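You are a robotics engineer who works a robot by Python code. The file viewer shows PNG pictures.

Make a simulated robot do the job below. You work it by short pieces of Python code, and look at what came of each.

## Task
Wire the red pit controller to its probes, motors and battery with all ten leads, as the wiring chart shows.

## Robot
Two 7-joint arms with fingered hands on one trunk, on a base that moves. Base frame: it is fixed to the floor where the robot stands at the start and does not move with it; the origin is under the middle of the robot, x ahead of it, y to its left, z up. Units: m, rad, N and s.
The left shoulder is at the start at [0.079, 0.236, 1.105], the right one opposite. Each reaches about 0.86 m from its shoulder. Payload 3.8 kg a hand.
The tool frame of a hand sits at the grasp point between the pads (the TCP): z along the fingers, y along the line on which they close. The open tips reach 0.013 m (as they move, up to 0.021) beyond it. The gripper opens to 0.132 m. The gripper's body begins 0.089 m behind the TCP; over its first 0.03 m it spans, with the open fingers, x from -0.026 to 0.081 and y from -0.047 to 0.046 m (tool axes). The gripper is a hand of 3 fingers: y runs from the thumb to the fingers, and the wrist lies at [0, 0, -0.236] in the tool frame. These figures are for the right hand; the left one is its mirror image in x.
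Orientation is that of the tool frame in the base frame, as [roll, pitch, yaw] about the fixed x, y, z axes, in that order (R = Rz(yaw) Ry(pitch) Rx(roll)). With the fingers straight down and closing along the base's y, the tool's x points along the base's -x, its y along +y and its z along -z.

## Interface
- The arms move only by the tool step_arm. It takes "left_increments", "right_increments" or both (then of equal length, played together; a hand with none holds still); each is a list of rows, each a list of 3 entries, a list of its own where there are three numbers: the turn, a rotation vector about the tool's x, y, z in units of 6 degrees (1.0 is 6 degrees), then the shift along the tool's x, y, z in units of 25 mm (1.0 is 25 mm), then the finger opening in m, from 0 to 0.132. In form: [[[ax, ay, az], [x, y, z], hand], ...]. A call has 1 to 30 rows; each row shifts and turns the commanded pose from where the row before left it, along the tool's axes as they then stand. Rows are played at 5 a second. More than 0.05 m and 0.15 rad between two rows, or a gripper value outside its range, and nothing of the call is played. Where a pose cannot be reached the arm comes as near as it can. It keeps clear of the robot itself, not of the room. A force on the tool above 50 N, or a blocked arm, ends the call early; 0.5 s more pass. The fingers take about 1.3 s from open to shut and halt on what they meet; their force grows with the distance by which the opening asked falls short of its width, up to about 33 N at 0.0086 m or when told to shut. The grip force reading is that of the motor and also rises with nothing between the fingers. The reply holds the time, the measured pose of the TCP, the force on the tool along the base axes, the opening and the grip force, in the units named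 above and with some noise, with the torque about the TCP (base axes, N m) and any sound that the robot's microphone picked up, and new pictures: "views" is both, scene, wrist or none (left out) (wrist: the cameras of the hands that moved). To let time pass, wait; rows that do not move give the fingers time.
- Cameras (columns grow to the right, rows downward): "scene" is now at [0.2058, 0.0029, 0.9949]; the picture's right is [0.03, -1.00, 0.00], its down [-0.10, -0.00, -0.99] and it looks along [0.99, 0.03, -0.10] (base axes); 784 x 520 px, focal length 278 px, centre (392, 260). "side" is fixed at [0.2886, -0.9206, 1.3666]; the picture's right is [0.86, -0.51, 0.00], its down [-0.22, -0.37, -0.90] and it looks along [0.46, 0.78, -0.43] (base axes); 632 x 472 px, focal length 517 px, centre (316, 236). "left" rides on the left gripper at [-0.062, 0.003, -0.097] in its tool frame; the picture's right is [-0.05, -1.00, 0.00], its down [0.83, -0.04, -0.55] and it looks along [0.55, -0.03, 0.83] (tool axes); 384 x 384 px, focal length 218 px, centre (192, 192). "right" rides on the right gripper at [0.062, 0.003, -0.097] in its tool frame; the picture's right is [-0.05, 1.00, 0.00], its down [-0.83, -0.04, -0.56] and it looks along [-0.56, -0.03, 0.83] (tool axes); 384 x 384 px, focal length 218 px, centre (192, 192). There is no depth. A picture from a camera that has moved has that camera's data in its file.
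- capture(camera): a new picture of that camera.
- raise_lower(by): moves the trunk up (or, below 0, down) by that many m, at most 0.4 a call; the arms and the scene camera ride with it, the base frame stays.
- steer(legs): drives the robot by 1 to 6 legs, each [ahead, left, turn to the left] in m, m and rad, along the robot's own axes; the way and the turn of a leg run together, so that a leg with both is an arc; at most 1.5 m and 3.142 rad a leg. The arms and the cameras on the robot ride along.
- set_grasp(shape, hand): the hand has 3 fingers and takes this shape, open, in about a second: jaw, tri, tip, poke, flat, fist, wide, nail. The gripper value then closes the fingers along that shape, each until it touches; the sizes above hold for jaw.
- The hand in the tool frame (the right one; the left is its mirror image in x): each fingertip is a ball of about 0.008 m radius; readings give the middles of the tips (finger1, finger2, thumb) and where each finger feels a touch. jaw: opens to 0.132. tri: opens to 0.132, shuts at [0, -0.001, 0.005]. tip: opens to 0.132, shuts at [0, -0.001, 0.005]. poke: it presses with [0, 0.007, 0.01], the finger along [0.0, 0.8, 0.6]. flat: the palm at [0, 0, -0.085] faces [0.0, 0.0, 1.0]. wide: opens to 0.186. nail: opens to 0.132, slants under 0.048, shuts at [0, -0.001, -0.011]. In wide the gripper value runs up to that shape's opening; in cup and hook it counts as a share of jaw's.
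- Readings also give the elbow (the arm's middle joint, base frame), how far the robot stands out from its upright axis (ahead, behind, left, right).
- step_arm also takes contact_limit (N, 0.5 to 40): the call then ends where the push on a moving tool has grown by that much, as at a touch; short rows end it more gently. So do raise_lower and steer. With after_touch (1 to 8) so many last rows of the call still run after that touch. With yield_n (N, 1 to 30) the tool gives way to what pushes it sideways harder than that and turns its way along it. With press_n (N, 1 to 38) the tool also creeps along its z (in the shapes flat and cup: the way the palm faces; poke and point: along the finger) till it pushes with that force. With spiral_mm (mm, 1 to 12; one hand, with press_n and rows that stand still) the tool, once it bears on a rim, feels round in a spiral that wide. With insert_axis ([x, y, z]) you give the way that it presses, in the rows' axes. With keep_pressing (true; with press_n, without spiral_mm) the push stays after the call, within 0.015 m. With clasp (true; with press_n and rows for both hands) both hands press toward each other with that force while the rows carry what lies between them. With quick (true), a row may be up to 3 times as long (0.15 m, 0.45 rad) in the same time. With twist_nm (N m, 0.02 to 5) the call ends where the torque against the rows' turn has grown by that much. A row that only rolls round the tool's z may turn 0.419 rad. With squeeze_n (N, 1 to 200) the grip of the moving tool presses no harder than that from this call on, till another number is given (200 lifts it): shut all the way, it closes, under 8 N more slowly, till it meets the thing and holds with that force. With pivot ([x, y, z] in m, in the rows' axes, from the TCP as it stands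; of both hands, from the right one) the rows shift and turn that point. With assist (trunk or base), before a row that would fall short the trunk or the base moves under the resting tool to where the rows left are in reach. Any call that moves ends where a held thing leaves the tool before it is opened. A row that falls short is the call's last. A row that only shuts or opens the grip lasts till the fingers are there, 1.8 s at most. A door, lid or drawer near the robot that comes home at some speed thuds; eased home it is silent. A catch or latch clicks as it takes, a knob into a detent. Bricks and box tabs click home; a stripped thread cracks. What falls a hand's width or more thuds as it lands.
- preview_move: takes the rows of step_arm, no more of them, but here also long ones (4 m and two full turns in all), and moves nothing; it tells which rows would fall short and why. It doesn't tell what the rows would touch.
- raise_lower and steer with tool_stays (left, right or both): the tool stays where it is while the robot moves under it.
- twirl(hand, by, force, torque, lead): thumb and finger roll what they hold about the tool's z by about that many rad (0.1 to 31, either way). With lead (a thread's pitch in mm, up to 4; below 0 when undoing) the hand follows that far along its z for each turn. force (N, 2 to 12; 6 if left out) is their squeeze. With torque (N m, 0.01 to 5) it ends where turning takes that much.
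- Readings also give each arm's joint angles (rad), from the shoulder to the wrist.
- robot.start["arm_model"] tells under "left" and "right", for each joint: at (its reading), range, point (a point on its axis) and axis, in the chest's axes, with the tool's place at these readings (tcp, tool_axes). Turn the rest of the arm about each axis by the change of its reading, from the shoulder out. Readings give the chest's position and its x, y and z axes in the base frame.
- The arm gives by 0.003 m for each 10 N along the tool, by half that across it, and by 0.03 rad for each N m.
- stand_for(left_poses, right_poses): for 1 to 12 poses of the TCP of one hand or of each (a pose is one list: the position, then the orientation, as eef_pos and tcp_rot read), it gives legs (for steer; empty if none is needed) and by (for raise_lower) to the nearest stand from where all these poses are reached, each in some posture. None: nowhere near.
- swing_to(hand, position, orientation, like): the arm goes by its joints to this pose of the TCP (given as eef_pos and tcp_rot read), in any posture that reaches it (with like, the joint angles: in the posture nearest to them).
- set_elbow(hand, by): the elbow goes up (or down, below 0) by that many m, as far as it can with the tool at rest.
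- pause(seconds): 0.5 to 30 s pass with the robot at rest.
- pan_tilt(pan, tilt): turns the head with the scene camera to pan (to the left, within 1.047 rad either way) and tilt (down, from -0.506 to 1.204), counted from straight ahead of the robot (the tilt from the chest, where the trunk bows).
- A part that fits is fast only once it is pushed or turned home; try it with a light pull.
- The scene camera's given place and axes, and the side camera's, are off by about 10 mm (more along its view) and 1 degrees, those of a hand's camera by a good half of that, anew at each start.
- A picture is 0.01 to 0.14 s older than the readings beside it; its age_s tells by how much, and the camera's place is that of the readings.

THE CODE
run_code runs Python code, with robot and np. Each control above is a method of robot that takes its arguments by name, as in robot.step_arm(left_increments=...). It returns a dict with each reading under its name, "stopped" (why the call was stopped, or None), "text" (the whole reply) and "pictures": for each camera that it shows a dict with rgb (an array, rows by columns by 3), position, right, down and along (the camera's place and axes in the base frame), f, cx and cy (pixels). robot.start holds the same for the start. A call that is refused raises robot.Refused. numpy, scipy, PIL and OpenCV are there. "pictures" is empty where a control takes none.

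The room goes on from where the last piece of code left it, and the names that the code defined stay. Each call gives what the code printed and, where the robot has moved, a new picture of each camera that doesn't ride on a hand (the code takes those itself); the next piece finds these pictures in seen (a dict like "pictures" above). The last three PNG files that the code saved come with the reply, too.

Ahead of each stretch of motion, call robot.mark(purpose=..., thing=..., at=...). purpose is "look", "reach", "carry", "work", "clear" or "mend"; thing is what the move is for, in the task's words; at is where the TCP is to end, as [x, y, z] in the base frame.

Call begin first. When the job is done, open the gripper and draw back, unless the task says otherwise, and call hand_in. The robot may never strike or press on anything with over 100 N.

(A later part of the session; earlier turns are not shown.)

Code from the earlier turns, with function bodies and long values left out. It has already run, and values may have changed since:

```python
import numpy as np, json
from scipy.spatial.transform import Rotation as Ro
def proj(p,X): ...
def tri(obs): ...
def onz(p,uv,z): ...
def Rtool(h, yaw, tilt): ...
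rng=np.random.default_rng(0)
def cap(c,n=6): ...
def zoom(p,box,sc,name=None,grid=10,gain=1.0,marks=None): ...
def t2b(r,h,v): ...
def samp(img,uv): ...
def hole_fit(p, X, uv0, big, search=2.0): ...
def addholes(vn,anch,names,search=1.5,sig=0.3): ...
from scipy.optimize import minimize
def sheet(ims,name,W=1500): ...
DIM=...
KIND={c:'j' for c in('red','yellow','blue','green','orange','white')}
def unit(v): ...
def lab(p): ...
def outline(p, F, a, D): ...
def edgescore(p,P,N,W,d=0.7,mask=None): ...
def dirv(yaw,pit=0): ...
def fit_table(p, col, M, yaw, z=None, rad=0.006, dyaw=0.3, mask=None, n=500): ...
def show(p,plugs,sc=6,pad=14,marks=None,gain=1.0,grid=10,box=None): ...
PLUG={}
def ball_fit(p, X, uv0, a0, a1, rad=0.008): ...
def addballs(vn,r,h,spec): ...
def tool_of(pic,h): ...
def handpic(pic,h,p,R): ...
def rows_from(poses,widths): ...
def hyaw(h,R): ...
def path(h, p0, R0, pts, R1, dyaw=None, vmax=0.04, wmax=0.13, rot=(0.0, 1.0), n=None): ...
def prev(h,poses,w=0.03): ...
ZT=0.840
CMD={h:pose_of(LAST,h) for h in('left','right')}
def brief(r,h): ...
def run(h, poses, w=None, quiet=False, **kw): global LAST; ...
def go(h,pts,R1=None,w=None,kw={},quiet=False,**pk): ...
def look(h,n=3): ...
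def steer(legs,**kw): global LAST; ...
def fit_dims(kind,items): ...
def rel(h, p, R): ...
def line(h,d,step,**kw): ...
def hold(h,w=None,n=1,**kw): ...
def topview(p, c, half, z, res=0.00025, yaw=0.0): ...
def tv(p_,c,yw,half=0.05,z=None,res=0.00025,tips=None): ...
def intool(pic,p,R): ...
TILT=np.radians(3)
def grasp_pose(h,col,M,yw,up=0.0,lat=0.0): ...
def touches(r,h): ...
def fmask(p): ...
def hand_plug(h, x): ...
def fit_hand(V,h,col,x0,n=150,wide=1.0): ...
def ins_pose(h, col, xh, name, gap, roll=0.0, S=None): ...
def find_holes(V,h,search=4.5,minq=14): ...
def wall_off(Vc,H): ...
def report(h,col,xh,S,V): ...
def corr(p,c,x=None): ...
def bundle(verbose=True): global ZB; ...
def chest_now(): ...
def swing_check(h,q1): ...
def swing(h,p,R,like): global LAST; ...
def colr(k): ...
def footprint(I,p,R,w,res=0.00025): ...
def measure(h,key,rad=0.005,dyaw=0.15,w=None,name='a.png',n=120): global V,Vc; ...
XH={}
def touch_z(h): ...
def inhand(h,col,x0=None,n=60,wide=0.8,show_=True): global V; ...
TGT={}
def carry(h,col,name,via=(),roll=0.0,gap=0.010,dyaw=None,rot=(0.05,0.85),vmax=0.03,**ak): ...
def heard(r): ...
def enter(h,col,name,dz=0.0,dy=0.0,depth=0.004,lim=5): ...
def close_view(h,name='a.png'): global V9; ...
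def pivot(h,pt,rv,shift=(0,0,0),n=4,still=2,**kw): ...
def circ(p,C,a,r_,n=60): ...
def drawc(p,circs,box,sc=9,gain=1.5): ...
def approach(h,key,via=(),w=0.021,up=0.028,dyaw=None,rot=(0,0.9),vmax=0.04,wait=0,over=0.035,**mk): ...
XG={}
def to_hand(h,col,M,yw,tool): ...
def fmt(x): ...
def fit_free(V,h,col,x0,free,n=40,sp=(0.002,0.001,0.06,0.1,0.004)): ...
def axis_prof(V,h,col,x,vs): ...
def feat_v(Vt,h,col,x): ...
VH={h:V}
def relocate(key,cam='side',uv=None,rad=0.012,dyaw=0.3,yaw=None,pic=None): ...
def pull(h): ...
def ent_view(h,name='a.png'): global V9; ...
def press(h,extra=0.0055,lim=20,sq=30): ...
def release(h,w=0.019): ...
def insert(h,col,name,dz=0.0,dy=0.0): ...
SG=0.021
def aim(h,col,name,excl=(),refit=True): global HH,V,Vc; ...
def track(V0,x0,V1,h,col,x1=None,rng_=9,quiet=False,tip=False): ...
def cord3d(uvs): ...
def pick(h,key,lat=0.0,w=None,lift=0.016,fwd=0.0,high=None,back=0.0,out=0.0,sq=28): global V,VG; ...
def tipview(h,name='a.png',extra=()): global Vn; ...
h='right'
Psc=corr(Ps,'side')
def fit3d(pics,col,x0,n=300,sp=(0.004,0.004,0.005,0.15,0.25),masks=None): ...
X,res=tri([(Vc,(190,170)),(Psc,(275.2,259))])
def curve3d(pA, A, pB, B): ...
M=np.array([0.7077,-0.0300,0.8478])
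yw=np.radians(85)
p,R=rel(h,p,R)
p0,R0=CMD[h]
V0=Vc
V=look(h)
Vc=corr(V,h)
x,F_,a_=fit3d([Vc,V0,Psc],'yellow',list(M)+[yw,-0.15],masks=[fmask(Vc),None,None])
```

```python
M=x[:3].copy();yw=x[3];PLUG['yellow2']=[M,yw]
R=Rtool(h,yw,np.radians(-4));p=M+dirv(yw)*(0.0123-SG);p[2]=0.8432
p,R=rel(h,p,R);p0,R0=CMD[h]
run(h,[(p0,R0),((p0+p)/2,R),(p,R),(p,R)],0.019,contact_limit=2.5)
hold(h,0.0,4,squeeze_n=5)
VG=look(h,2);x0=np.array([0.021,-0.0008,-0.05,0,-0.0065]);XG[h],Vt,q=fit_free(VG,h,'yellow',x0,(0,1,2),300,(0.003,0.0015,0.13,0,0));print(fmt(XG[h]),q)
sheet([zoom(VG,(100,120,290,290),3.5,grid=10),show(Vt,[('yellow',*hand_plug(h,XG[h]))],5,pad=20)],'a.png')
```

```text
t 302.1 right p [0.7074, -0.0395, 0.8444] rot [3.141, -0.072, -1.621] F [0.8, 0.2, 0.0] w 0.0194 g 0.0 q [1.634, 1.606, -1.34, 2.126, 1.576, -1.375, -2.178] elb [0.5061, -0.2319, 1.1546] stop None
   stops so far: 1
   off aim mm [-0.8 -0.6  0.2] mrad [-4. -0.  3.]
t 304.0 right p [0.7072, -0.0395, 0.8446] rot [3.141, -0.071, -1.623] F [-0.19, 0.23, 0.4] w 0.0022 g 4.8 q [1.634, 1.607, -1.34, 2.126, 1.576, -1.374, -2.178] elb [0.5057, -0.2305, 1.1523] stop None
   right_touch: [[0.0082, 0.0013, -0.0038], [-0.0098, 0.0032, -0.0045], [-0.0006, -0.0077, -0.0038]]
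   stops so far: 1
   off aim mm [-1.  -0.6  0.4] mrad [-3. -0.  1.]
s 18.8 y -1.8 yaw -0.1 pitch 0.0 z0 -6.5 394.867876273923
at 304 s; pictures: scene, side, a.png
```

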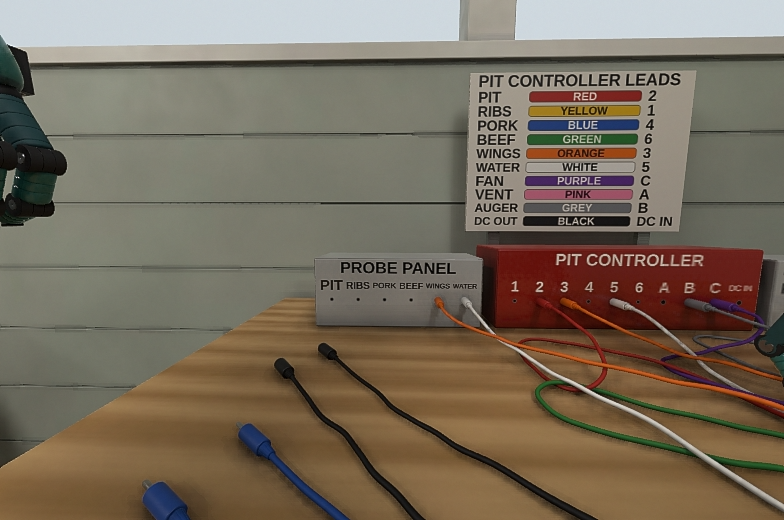

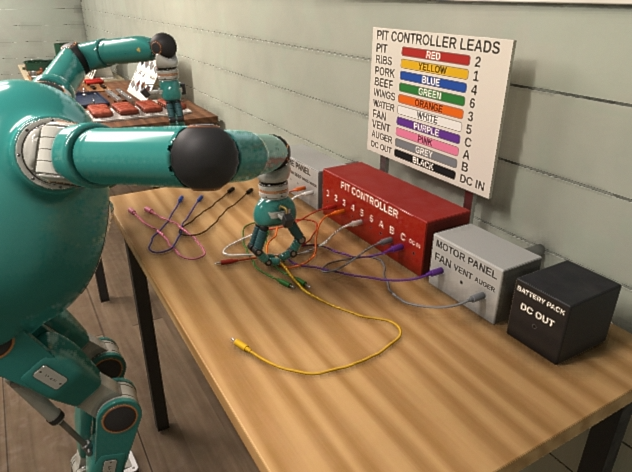

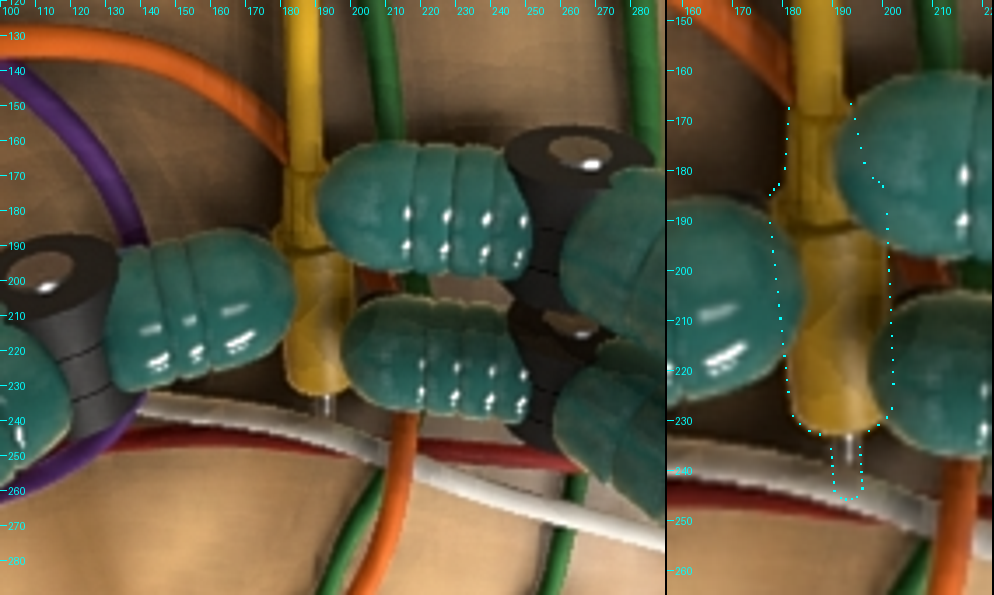

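```python
XG[h][4]=-0.0042;XG[h],Vt,q=fit_free(VG,h,'yellow',XG[h]+[0.002,0,0,0,0],(0,1,2),60,(0.002,0.001,0.05,0,0));print(fmt(XG[h]),q)
a=dirv(yw);p0,R0=CMD[h]
robot.mark(purpose="carry",thing="yellow lead's plug, to socket 1",at=[0.888,0.126,0.88])
run(h,path(h,p0,R0,[p0-a*0.012+[0,0,0.003],p0-a*0.018+[0,0,0.010]],R0,vmax=0.006),quiet=True)
p0,R0=CMD[h];run(h,[(p0+[0,0,0.006*t],R0) for t in(0,0.4,0.8,1,1,1)],squeeze_n=20)
V=look(h);VH[h]=V;XH[h],Vt=track(VG,XG[h],V,h,'yellow',rng_=10)
sheet([show(intool(corr(VG,h),*VG['tool']),[('yellow',*hand_plug(h,XG[h]))],4.5,box=(150,155,230,255),gain=1.3),show(Vt,[('yellow',*hand_plug(h,XH[h]))],4.5,box=(150,155,230,255),gain=1.3),zoom(V,(0,0,384,384),450/384,grid=0)],'b.png')
```

```text
s 21.0 y -2.1 yaw 0.2 pitch 0.0 z0 -4.2 400.90937312454935
t 307.0 right p [0.7071, -0.0584, 0.8606] rot [3.141, -0.071, -1.623] F [-0.33, -0.01, -0.36] w 0.001 g 20.6 q [1.639, 1.665, -1.319, 2.11, 1.616, -1.391, -2.25] elb [0.4901, -0.2375, 1.1612] stop None
   right_touch: [[0.0068, 0.0023, -0.0027], [-0.01, 0.0035, -0.0023], [-0.0018, -0.0076, -0.0034]]
   stops so far: 1
   off aim mm [-0.3 -1.5  0.4] mrad [-3. -0.  1.]
edges moved px [-0.1 -1. ] match [0.97 0.98] -> s 21.0 y -2.1 yaw -0.1 pitch -1.2 z0 -3.8
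at 307 s; pictures: scene, side, b.png
```

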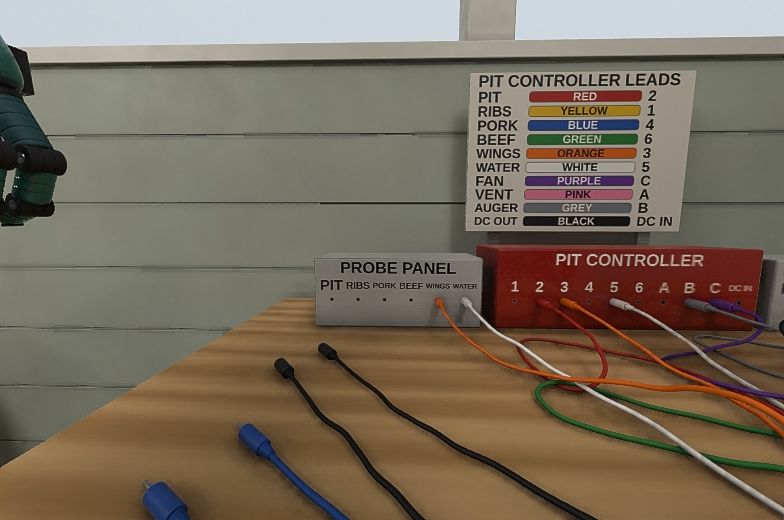

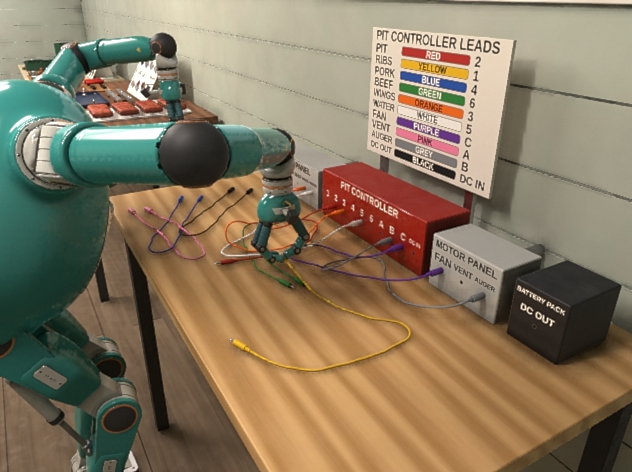

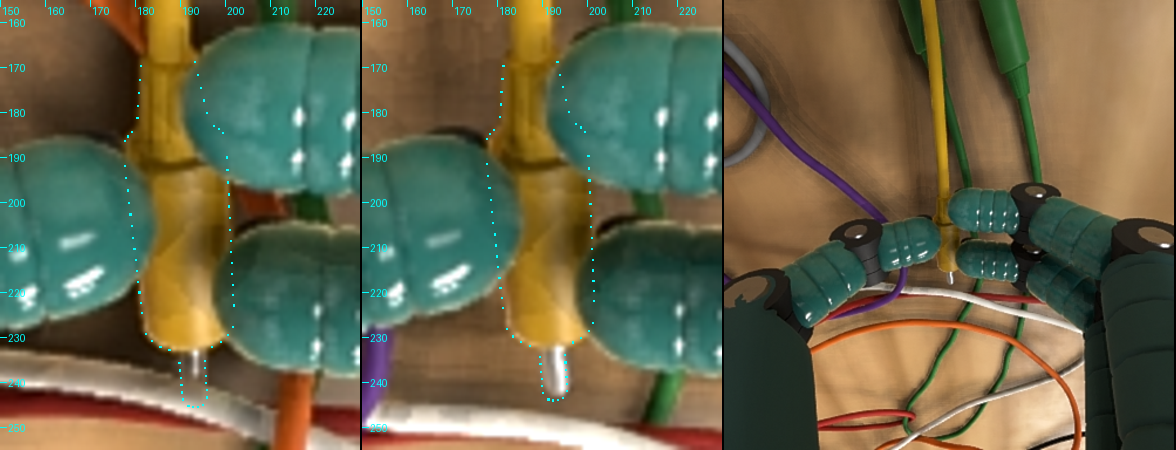

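```python
XH[h][4]=-0.0035;XH[h][0]=0.0213
for nm,rl in (('PORK',-10),('PORK',0),('RIBS',-10),('RIBS',0),('PIT',-10),('PIT',0)):
    p,R=ins_pose(h,'yellow',XH[h],nm,-0.018,np.radians(rl));p0,R0=CMD[h]
    ps=path(h,p0,R0,[[0.8,0.2,0.98],p+[-0.05,0,0.01],p],R,rot=(0,0.7),n=26);print(nm,rl,prev(h,ps,0.0)[:420],'\n')
```

```text
PORK -10 every row is in reach
right fingertips at the last pose, as now bent (base frame): [[0.901, 0.333, 0.889], [0.925, 0.335, 0.89], [0.913, 0.313, 0.894]] 

PORK 0 every row is in reach
right fingertips at the last pose, as now bent (base frame): [[0.901, 0.332, 0.891], [0.925, 0.334, 0.891], [0.913, 0.312, 0.892]] 

RIBS -10 right hand would fall short: row 23, 24, 25 (row 23: the arm is stretched; short by 0.008 m and 0.0 rad; no clear posture reaches the last pose from here; it does with the base 0.1 m ahead and 0.0 to the left; it does with the tool turned by [0.367, -0.367, 0.07] rad about the base axes; with assist the robot looks for a place from which the rows are in reach)
right fingertips at the last pose, as now bent (base fram 

RIBS 0 every row is in reach
right fingertips at the last pose, as now bent (base frame): [[0.901, 0.373, 0.891], [0.925, 0.375, 0.891], [0.913, 0.353, 0.892]] 

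PIT -10 right hand would fall short: row 22, 23, 24, 25 (row 22: the arm is stretched; short by 0.019 m and 0.0 rad; no clear posture reaches the last pose from here; it does with the base 0.071 m ahead and 0.071 to the left; it does with the tool turned by [0.367, -0.367, 0.07] rad about the base axes; with assist the robot looks for a place from which the rows are in reach)
right fingertips at the last pose, as now bent (b 

PIT 0 right hand would fall short: row 23, 24, 25 (row 23: the arm is stretched; short by 0.008 m and 0.0 rad; no clear posture reaches the last pose from here; it does with the base 0.1 m ahead and 0.0 to the left; it does with the tool turned by [0.367, -0.367, 0.017] rad about the base axes; with assist the robot looks for a place from which the rows are in reach)
right fingertips at the last pose, as now bent (base fra
at 307 s; pictures: scene, side
```

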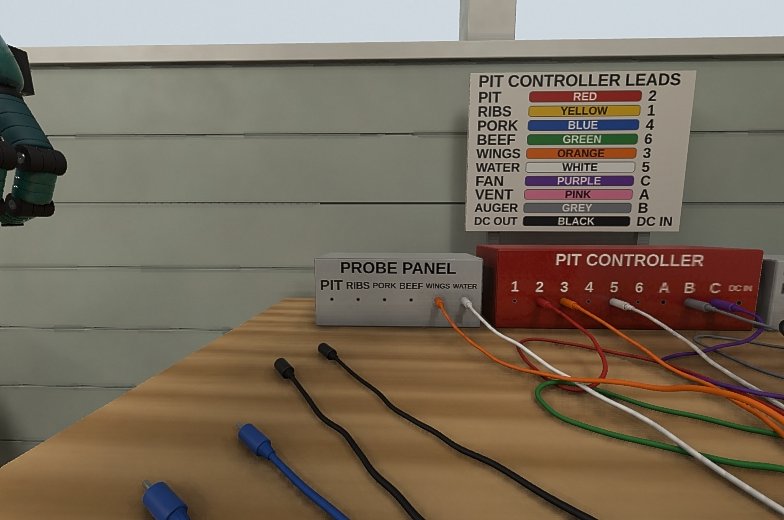

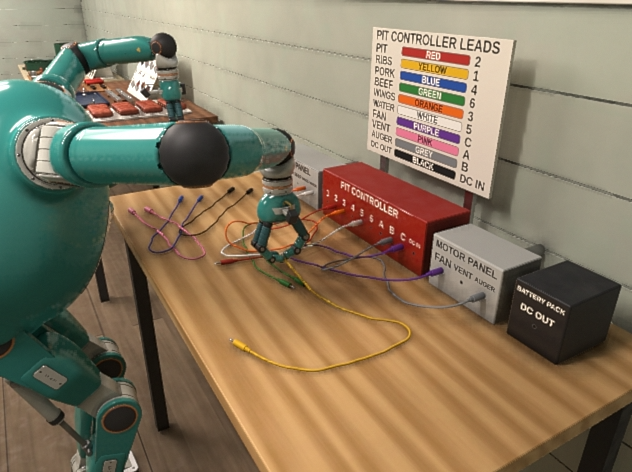

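```python
p0,R0=CMD[h]
carry(h,'yellow','1',via=[p0+[0.03,0.0,0.05],[0.81,0.02,0.945]],roll=np.radians(-7),vmax=0.024,rot=(0.05,0.8))
```

```text
t 311.1 right p [0.8847, 0.1256, 0.8797] rot [-3.016, 0.02, -3.136] F [-1.0, -0.3, -0.3] w 0.0011 g 19.3 q [1.92, 0.869, -1.372, 1.333, 1.567, -1.595, -0.695] elb [0.6695, -0.0601, 1.1293] stop None
   right_touch: [[0.0073, 0.002, -0.0031], [-0.011, 0.0043, -0.0028], [-0.0022, -0.007, -0.0028]]
   stops so far: 1
   off aim mm [-2.1 -2.2 -1.6] mrad [-3.  1.  0.]
touch [[0.0073, 0.002, -0.0031], [-0.011, 0.0043, -0.0028], [-0.0022, -0.007, -0.0028]]
holes ['1'] offset mm [-0.4  0.  -0.6] res px [-0.  0.]
socket minus pin tip mm [11.6  2.2  1. ] plug yaw, pitch deg [ 0.  -0.1]
edges moved px [0.2 0. ] match [0.64 0.98] -> s 21.3 y -2.1 yaw 0.3 pitch -1.2 z0 -3.5
socket minus pin tip mm [11.6  1.9  1.1] plug yaw, pitch deg [ 0.5 -0.1]
at 311 s; pictures: scene, side, a.png
```

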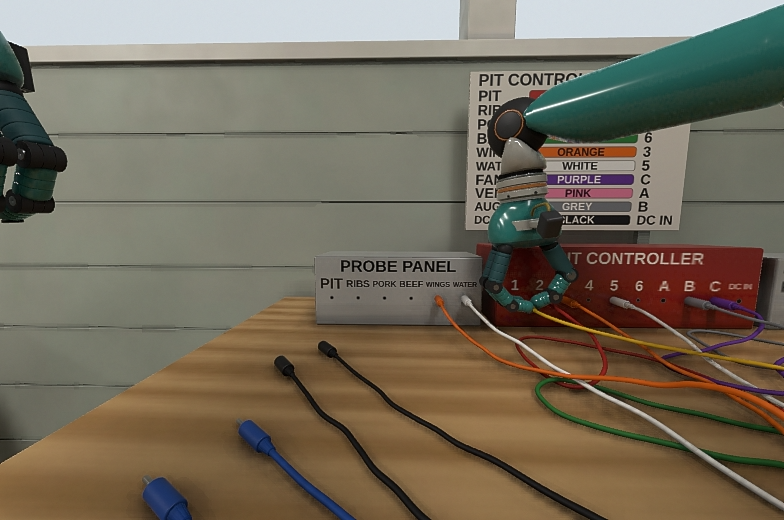

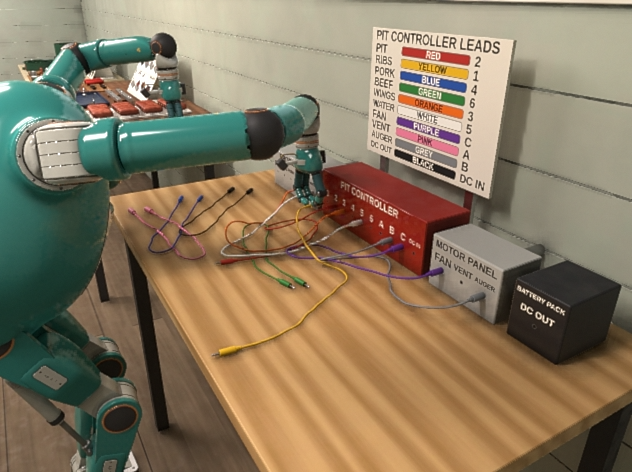

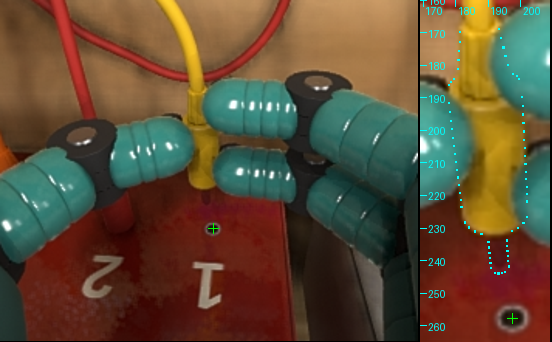

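```python
LAST=robot.pause(seconds=0.5);print((np.array(LAST[h+'_eef_pos'])-CMD[h][0])*1000)
aim(h,'yellow','1')
```

```text
[-2.1737 -2.3042 -1.5694]
touch [[0.0066, 0.0025, -0.003], [-0.0106, 0.0037, -0.0031], [-0.0016, -0.0071, -0.0035]]
holes ['1'] offset mm [-0.3  0.3 -0.4] res px [-0.  0.]
socket minus pin tip mm [11.9  2.2  1.1] plug yaw, pitch deg [0.6 0.1]
edges moved px [0.2 0. ] match [0.63 0.99] -> s 21.3 y -2.1 yaw 0.3 pitch -1.2 z0 -3.5
socket minus pin tip mm [11.9  2.1  1.1] plug yaw, pitch deg [0.6 0.1]
at 312 s; pictures: scene, side, a.png
```

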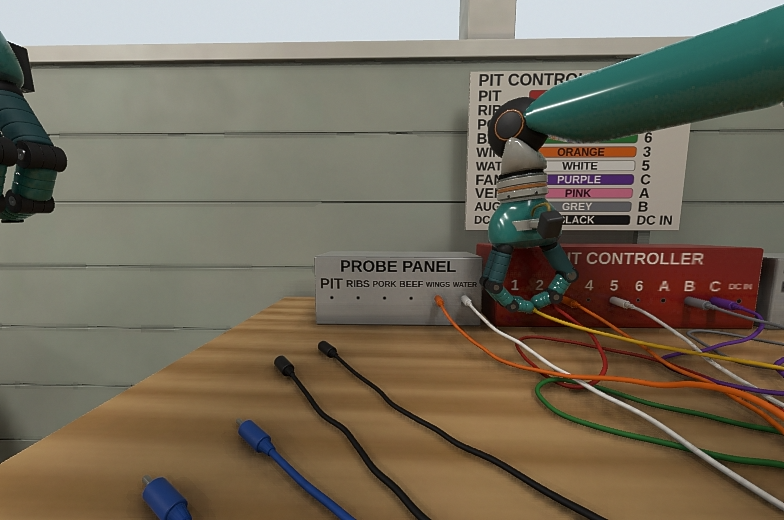

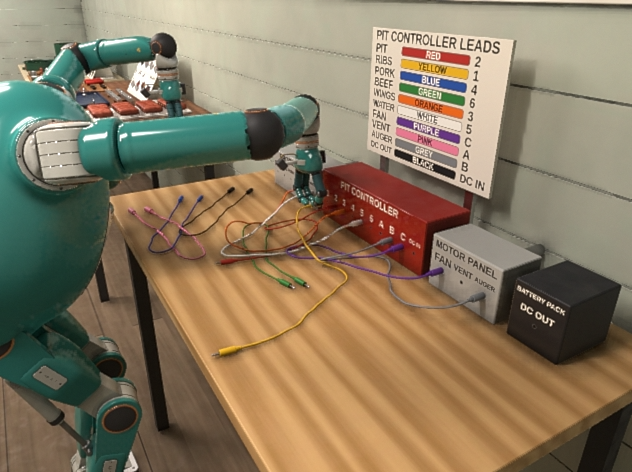

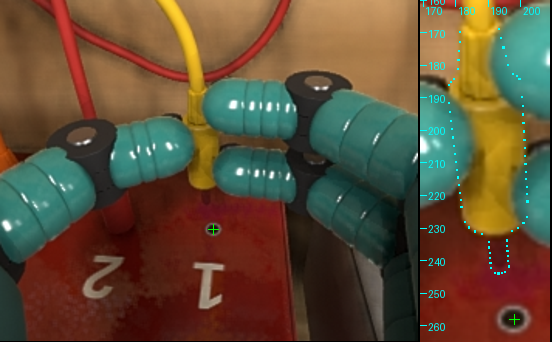

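```python
def creep(h,col,name,gap=0.0065,share=0.5):
    F,a=hand_plug(h,XH[h]);pm,Rm=V['tool'];tip=pm+Rm@(F+a*DIM[KIND[col]]['lp']);d=TGT[h]-tip;p0,R0=CMD[h];e=pm-p0
    ab=Rm@a;rv=np.cross(ab,[1,0,0]);rv=rv if np.linalg.norm(rv)>0.02 else rv*0;dR=Ro.from_rotvec(rv).as_matrix();arm=tip-pm
    p1=p0+d+share*e-[gap,0,0]+arm-dR@arm
    run(h,[(p0,R0),((p0+p1)/2,Ro.from_rotvec(rv/2).as_matrix()@R0),(p1,dR@R0),(p1,dR@R0)],0.0,quiet=True)
    print('crept; off aim',((np.array(LAST[h+'_eef_pos'])-p1)*1000).round(1));aim(h,col,name)
creep(h,'yellow','1')
```

```text
crept; off aim [-1.  -1.8  0.6]
touch [[0.007, 0.0022, -0.0028], [-0.0103, 0.0043, -0.003], [-0.0022, -0.007, -0.0028]]
holes ['1'] offset mm [1.1 0.7 1.2] res px [-0. -0.]
socket minus pin tip mm [7.7 1.1 0.3] plug yaw, pitch deg [ 0.6 -0.1]
edges moved px [0.2 0.1] match [0.62 0.99] -> s 21.3 y -2.1 yaw 0.5 pitch -1.3 z0 -3.6
socket minus pin tip mm [7.7 1.  0.3] plug yaw, pitch deg [ 0.8 -0.1]
at 312 s; pictures: scene, side, a.png
```

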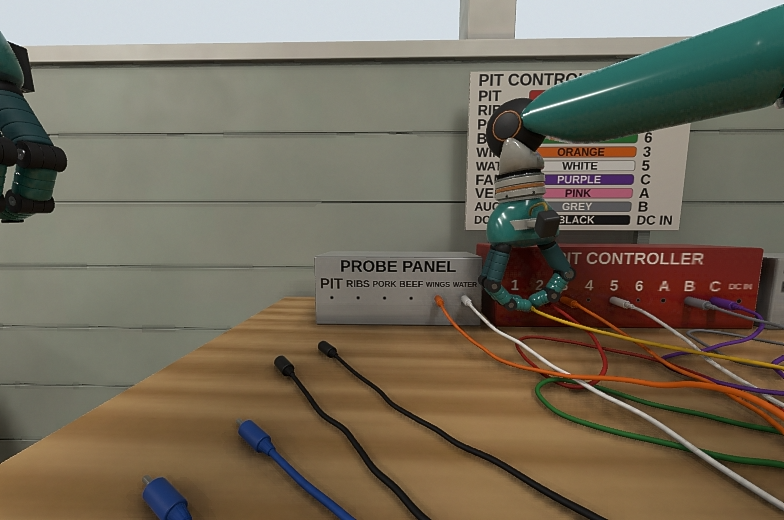

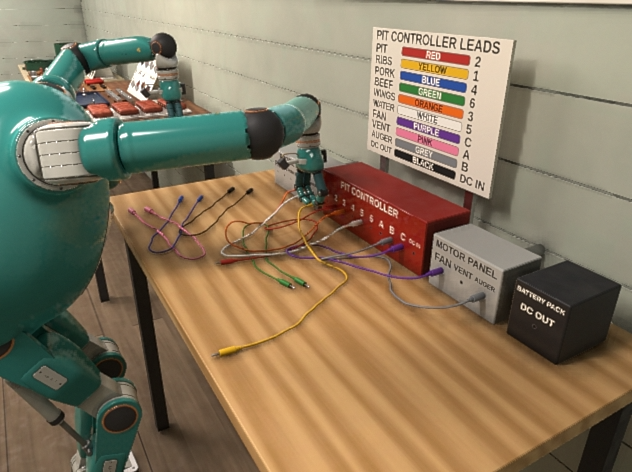

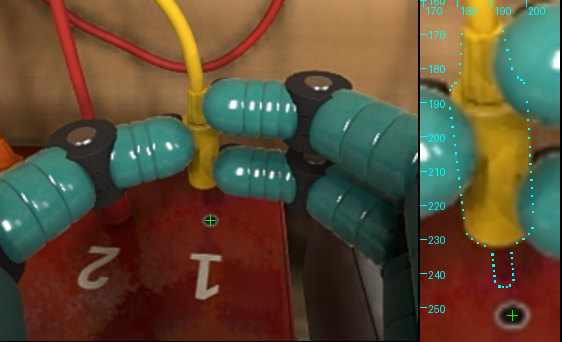

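```python
print(insert(h,'yellow','1'))
```

```text
enter: depth 2.7 F [0.0, -1.1, 1.5] stopped []
edges moved px [-0.9  0.4] match [0.92 0.99] -> s 21.3 y -2.1 yaw 0.4 pitch 0.8 z0 -3.3
press: to home 1.6 F [-15.27, -2.07, 0.9]  ['heard: snap'] [[0.007, 0.0017, -0.0029], [-0.0104, 0.0027, -0.003], [-0.002, -0.0068, -0.0027]]
edges moved px [-1.1  0.2] match [0.87 0.99] -> s 21.3 y -2.1 yaw 0.4 pitch 0.9 z0 -3.1
pull [2.94, -0.39, -1.94] [] [0.9099, 0.1264, 0.8828]
True
at 319 s; pictures: scene, side, a.png
```

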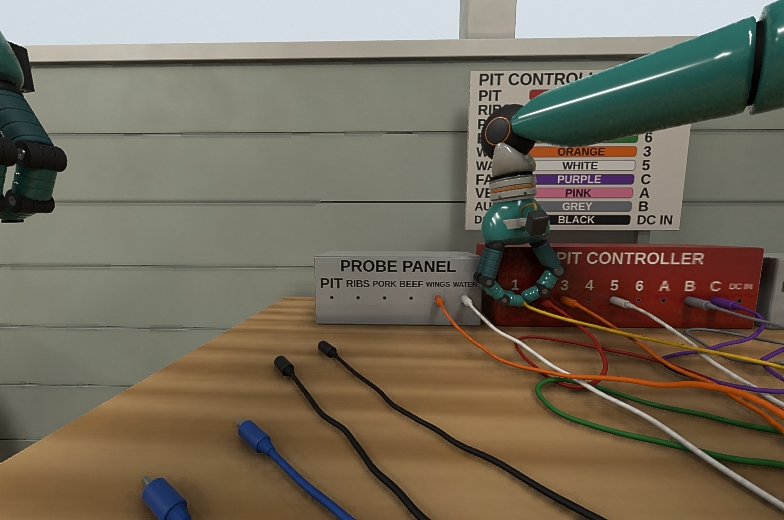

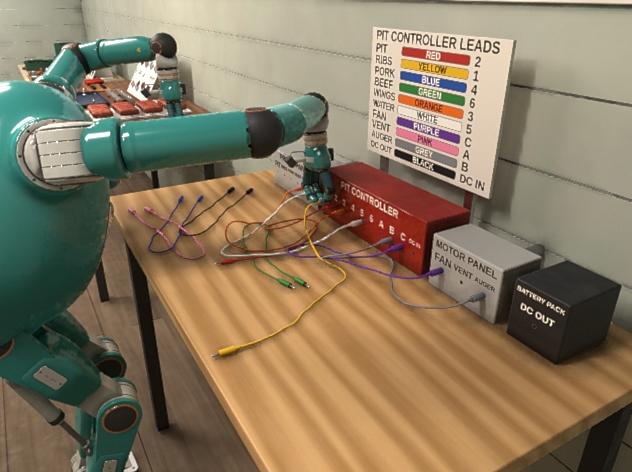

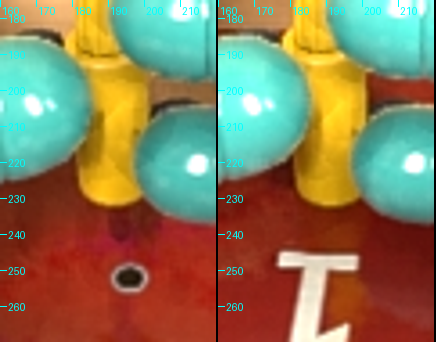

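```python
Ps=cap('side',6)
im=relocate('red2','side',uv=(226,261.5),yaw=180,pic=Ps);im.save('b.png')
PLUG['red2'][1]=(PLUG['red2'][1]+2*np.pi)%(2*np.pi)-2*np.pi;print(PLUG['red2'])
via=release(h)
ok=approach(h,'red2',via=via+[[0.76,0.07,0.97]],w=0.019,dyaw=-np.pi,rot=(0.08,0.92),up=0.034,over=0.03);print(ok)
```

```text
red2 [0.6156 0.0188 0.8454] 171 711 moved [10. 19.  0.]
[array([0.6156, 0.0188, 0.8454]), np.float64(-3.3012507918163116)]
released 0.0174 [0.4, -0.5, 0.1] None []
t 326.1 right p [0.6224, 0.0197, 0.8726] rot [-3.14, 0.055, -0.163] F [1.1, 0.5, 0.4] w 0.0177 g 0.0 q [1.777, 1.679, -1.403, 2.423, 1.702, -1.346, 2.864] elb [0.4889, -0.2352, 1.1775] stop None
   stops so far: 1
   off aim mm [-1.8  2.3 -0.4] mrad [ 2.  2. -3.]
red2 [0.6141 0.0175 0.8454] yaw -192.9 score 784 moved mm [-1.4 -1.3  0. ]
True
at 326 s; pictures: scene, side, b.png, a.png
```

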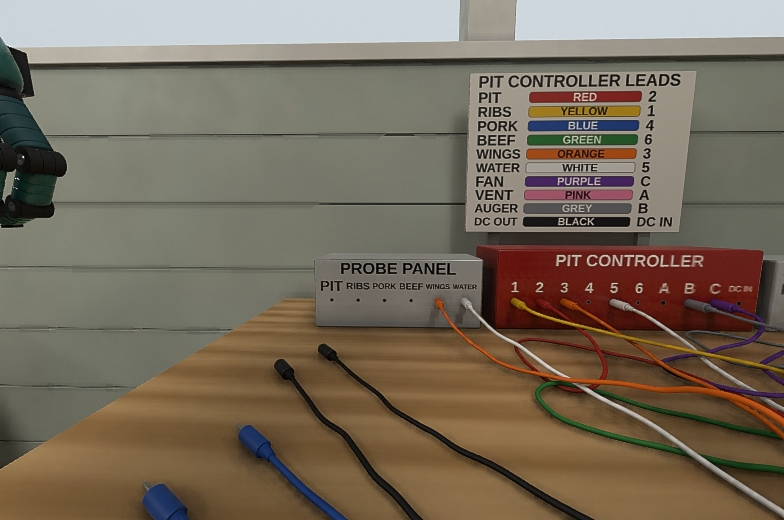

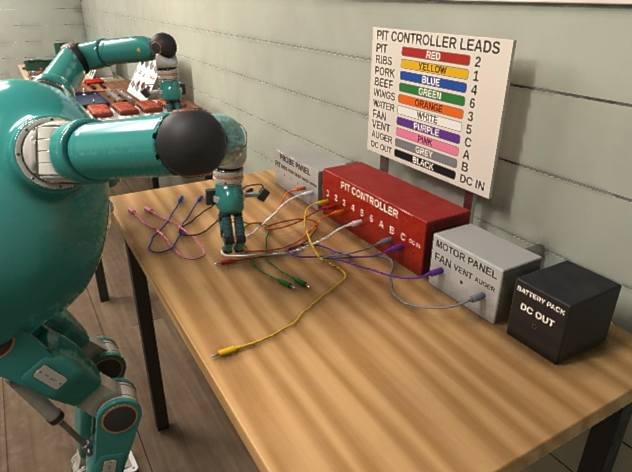

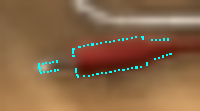

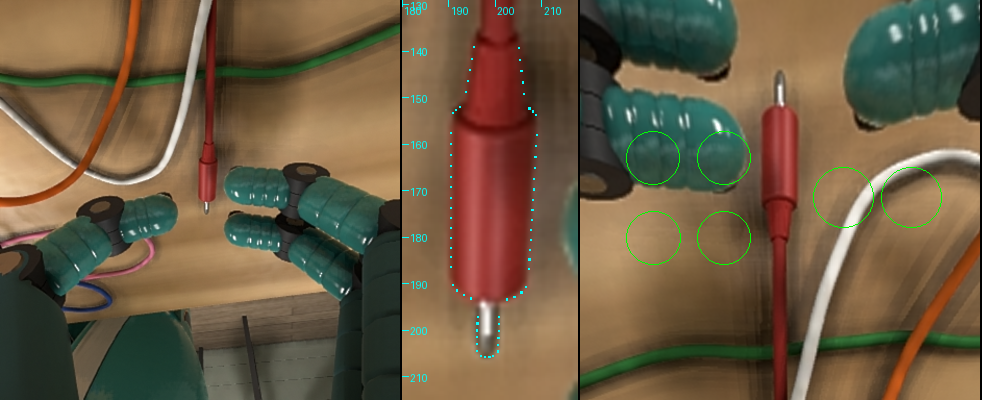

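```python
ok=pick(h,'red2',high=0.002,lat=0.0015,sq=24);print(ok)
```

```text
down [0.6213, 0.0133, 0.842] [-1.0, -1.0, -0.4] still off [1.8 0.1 0. ] score 752
touch [0.6222, 0.015, 0.8381] [0.0, 0.8, 2.3] 0.25
shut [0.6229, 0.0145, 0.8405] [0.45, -0.49, 1.05] 0.0037 4.9 [[0.0102, 0.0022, -0.007], [-0.0109, 0.0043, -0.0067], [-0.0003, -0.0068, -0.0076]]
on table: s 22.2 y -0.9 yaw -0.7 pitch -2.7 z0 -4.9 407
lifted 0.002 22.0 [[0.0085, 0.0021, -0.004], [-0.0117, 0.0038, -0.0029], [-0.0023, -0.0053, -0.004]] None
edges moved px [-0.9 -0.8] match [0.95 0.96] -> s 22.2 y -1.1 yaw -0.4 pitch -2.3 z0 -4.2
True
at 332 s; pictures: scene, side, b.png
```

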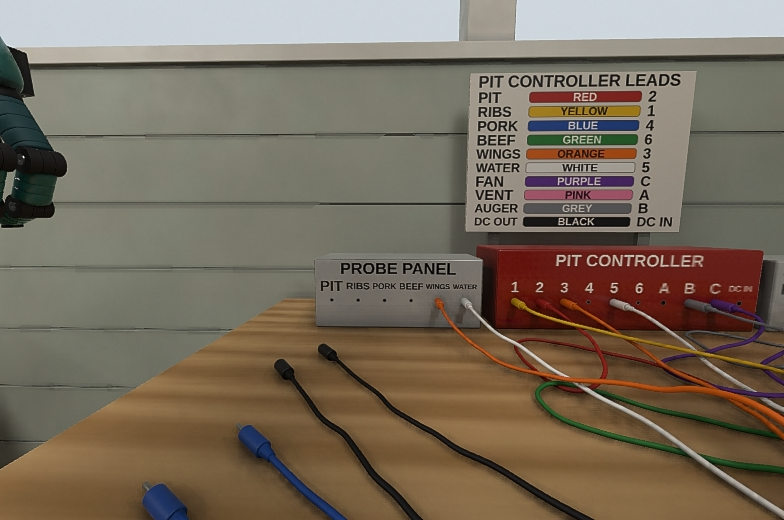

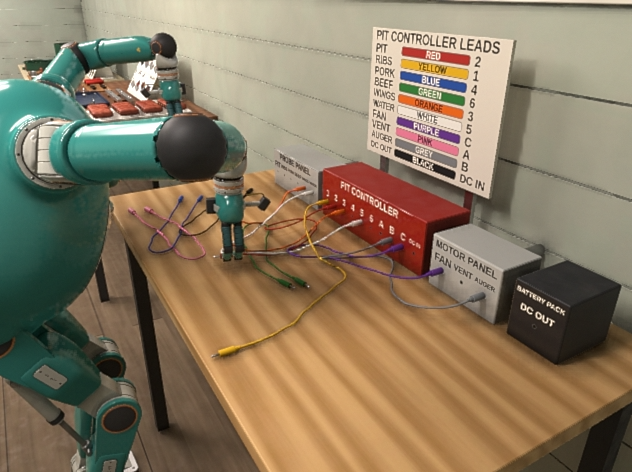

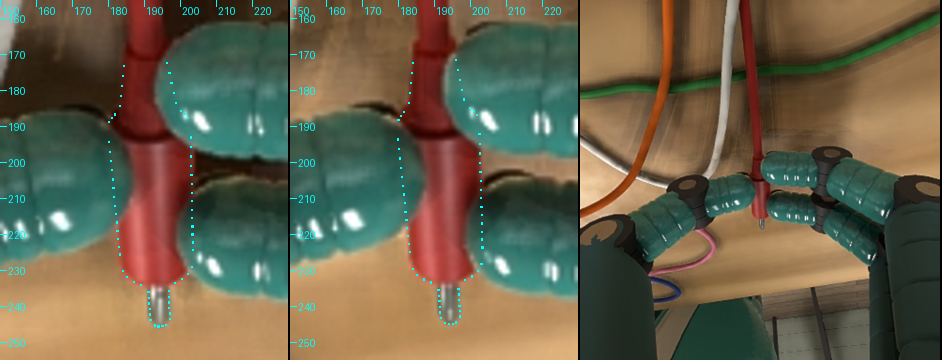

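```python
p0,R0=CMD[h];R1=Rtool(h,np.radians(10),TILT)
ps=path(h,p0,R0,[p0+[0.02,0.0,0.06],[0.69,0.06,0.99],[0.75,0.17,0.99],[0.785,0.26,0.96]],R1,dyaw=np.radians(203),vmax=0.02,rot=(0.05,0.8),wmax=0.14)
print(len(ps),prev(h,ps[:31],0.0)[:200])
robot.mark(purpose="carry",thing="red lead's plug, to socket PIT",at=[0.888,0.407,0.88])
run(h,ps,0.0)
Ps=cap('side',4);Vx=look(h);sheet([zoom(Ps,(200,170,380,320),4.4,grid=20,gain=1.1),zoom(Vx,(0,0,384,384),660/384,grid=0)],'a.png')
```

```text
34 every row is in reach
right fingertips at the last pose, as now bent (base frame): [[0.761, 0.238, 0.979], [0.784, 0.244, 0.979], [0.776, 0.221, 0.979]]
t 340.0 right p [0.785, 0.2592, 0.9589] rot [3.142, 0.047, -2.968] F [0.2, -0.7, -0.5] w 0.0014 g 24.3 q [1.995, 0.777, -1.175, 1.656, 1.656, -1.688, -0.417] elb [0.6738, -0.02, 1.1503] stop None
   right_touch: [[0.0082, 0.0034, -0.0038], [-0.0109, 0.0045, -0.0035], [-0.0027, -0.0062, -0.0052]]
   stops so far: 1
   off aim mm [ 0.  -0.8 -1.1] mrad [-1.  5. -1.]
at 340 s; pictures: scene, side, a.png
```

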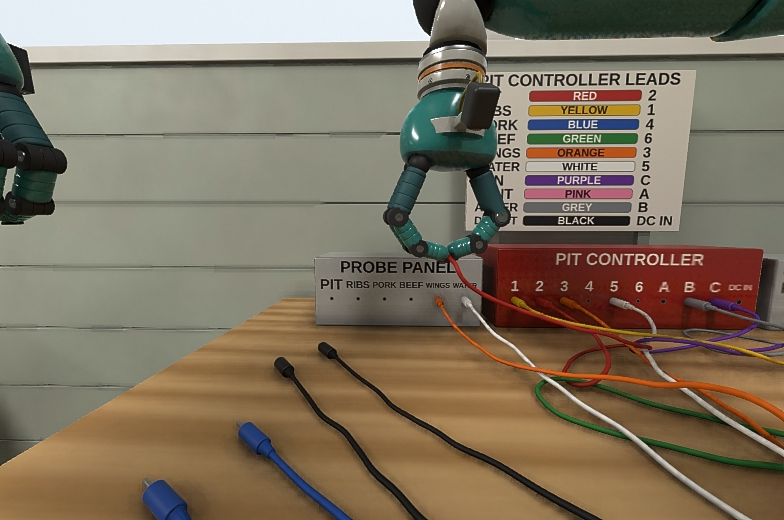

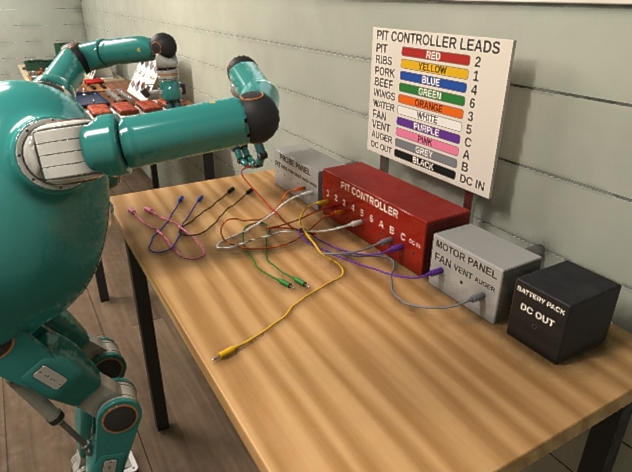

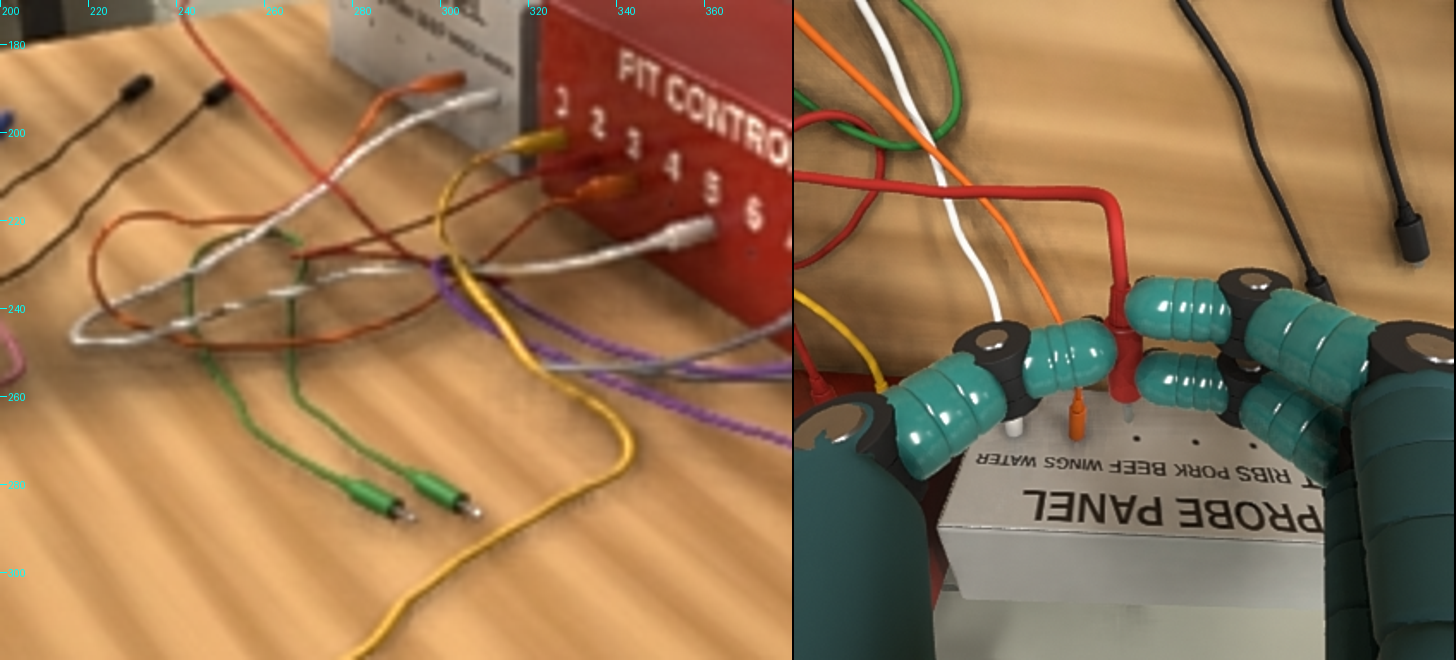

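```python
p,R=ins_pose(h,'red',XH[h],'PIT',0.010,np.radians(14));p0,R0=CMD[h]
ps=path(h,p0,R0,[p+[-0.04,-0.02,0.018],p],R,vmax=0.012,rot=(0.0,0.85));ps.append(ps[-1])
pp,RR=ins_pose(h,'red',XH[h],'PIT',-0.02,np.radians(14));print(len(ps),prev(h,ps+[(pp,RR)],0.0)[:300])
run(h,ps,0.0,contact_limit=4)
Ps=cap('side',4);sheet([zoom(Ps,(200,170,380,320),4.4,grid=20,gain=1.1)],'b.png')
if not LAST['stopped']: aim(h,'red','PIT')
```

```text
21 every row is in reach
right fingertips at the last pose, as now bent (base frame): [[0.903, 0.414, 0.891], [0.927, 0.416, 0.893], [0.915, 0.394, 0.888]]
t 349.0 right p [0.8856, 0.4075, 0.8803] rot [2.893, 0.038, 3.142] F [0.3, -2.3, 0.5] w 0.0014 g 24.2 q [1.939, 0.284, -1.162, 0.84, 1.55, -1.405, -0.63] elb [0.6807, 0.1254, 1.095] stop None
   right_touch: [[0.0067, 0.0025, -0.0035], [-0.0113, 0.0047, -0.0047], [-0.0012, -0.0063, -0.0056]]
   stops so far: 1
   off aim mm [ 0.4 -1.  -0.9] mrad [4. 3. 3.]
touch [[0.0067, 0.0025, -0.0035], [-0.0113, 0.0047, -0.0047], [-0.0012, -0.0063, -0.0056]]
holes ['PIT', 'RIBS'] offset mm [0.1 0.5 0.4] res px [ 0.   0.1 -0.  -0.1]
socket minus pin tip mm [9.7 1.4 1.4] plug yaw, pitch deg [ 0.2 -0.2]
edges moved px [0.9 0.4] match [0.73 0.99] -> s 22.2 y -1.1 yaw 0.0 pitch -2.4 z0 -4.5
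socket minus pin tip mm [9.7 1.3 1.2] plug yaw, pitch deg [ 0.6 -0.1]
at 349 s; pictures: scene, side, b.png, a.png
```

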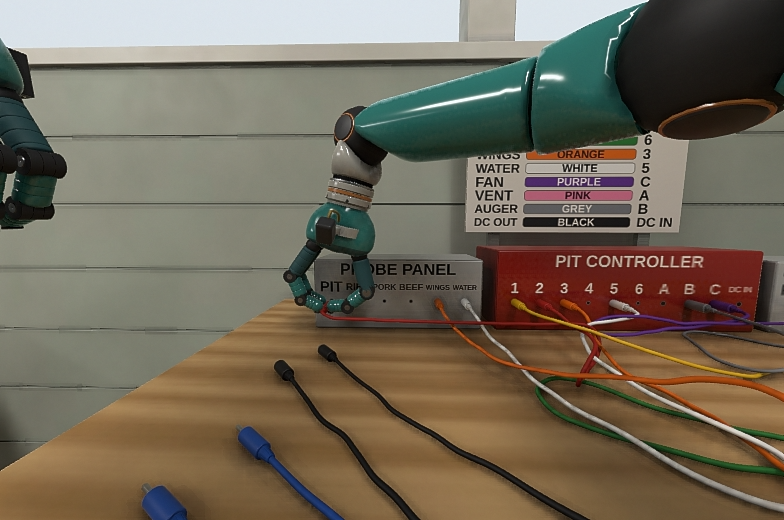

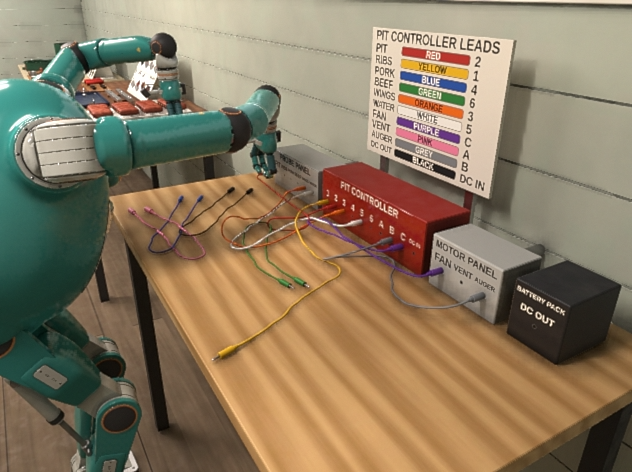

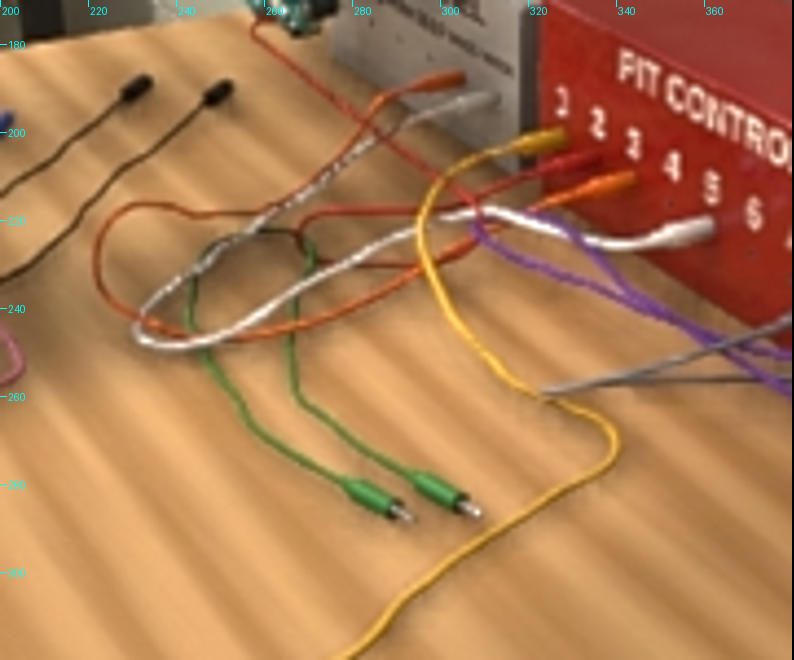

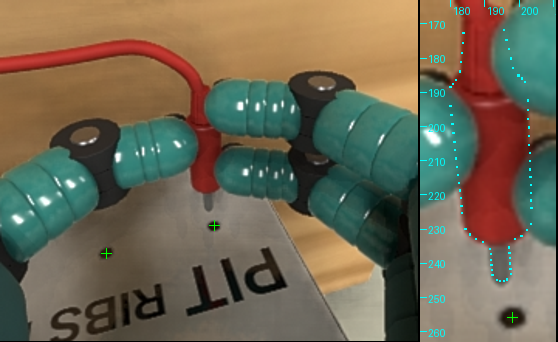

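```python
p0,R0=CMD[h];Z=lambda a:Ro.from_rotvec([0,0,a]).as_matrix()
pT=np.array([0.835,0.485,0.895]);R1=Z(np.radians(40))@R0
ps=path(h,p0,R0,[p0+[-0.03,0.015,0.008],pT],R1,vmax=0.008,rot=(0,0.6));print(len(ps),prev(h,ps,0.0)[:300])
robot.mark(purpose="work",thing="red lead, to draw its slack through the hooked cords",at=[float(v) for v in pT])
run(h,ps,0.0,contact_limit=4)
Ps=cap('side',4);Vx=look(h);x,Vt=track(VH[h],XH[h],Vx,h,'red',rng_=6);sheet([zoom(Ps,(200,170,420,320),4,grid=20,gain=1.1),zoom(Vx,(0,0,384,384),600/384,grid=0)],'a.png')
```

```text
16 right hand would fall short: row 14 (row 14: the arm is stretched; short by 0.006 m and 0.0 rad; the last pose is in reach with the trunk moved by -0.05 m; with assist the robot looks for a place from which the rows are in reach)
right fingertips at the last pose, as now bent (base frame): [[0.823, 
t 353.3 right p [0.8394, 0.4756, 0.8941] rot [2.892, 0.044, -2.445] F [0.1, -2.5, -1.3] w 0.0014 g 24.0 q [2.112, -0.094, -1.082, 0.209, 1.628, -1.553, -1.538] elb [0.6299, 0.246, 1.1198] stop None
   right_touch: [[0.007, 0.0017, -0.004], [-0.0123, 0.0045, -0.0051], [-0.0007, -0.0064, -0.0056]]
   right hand out of reach, approached as far as the arm can: row 13 (row 13: the arm is stretched; short by 0.005 m and 0.0 rad)
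   stops so far: 1
   off aim mm [ 4.4 -9.4 -0.9] mrad [6. 1. 2.]
edges moved px [0.9 0.6] match [0.78 0.99] -> s 22.2 y -1.2 yaw -0.1 pitch -3.0 z0 -5.0
at 353 s; pictures: scene, side, a.png
```

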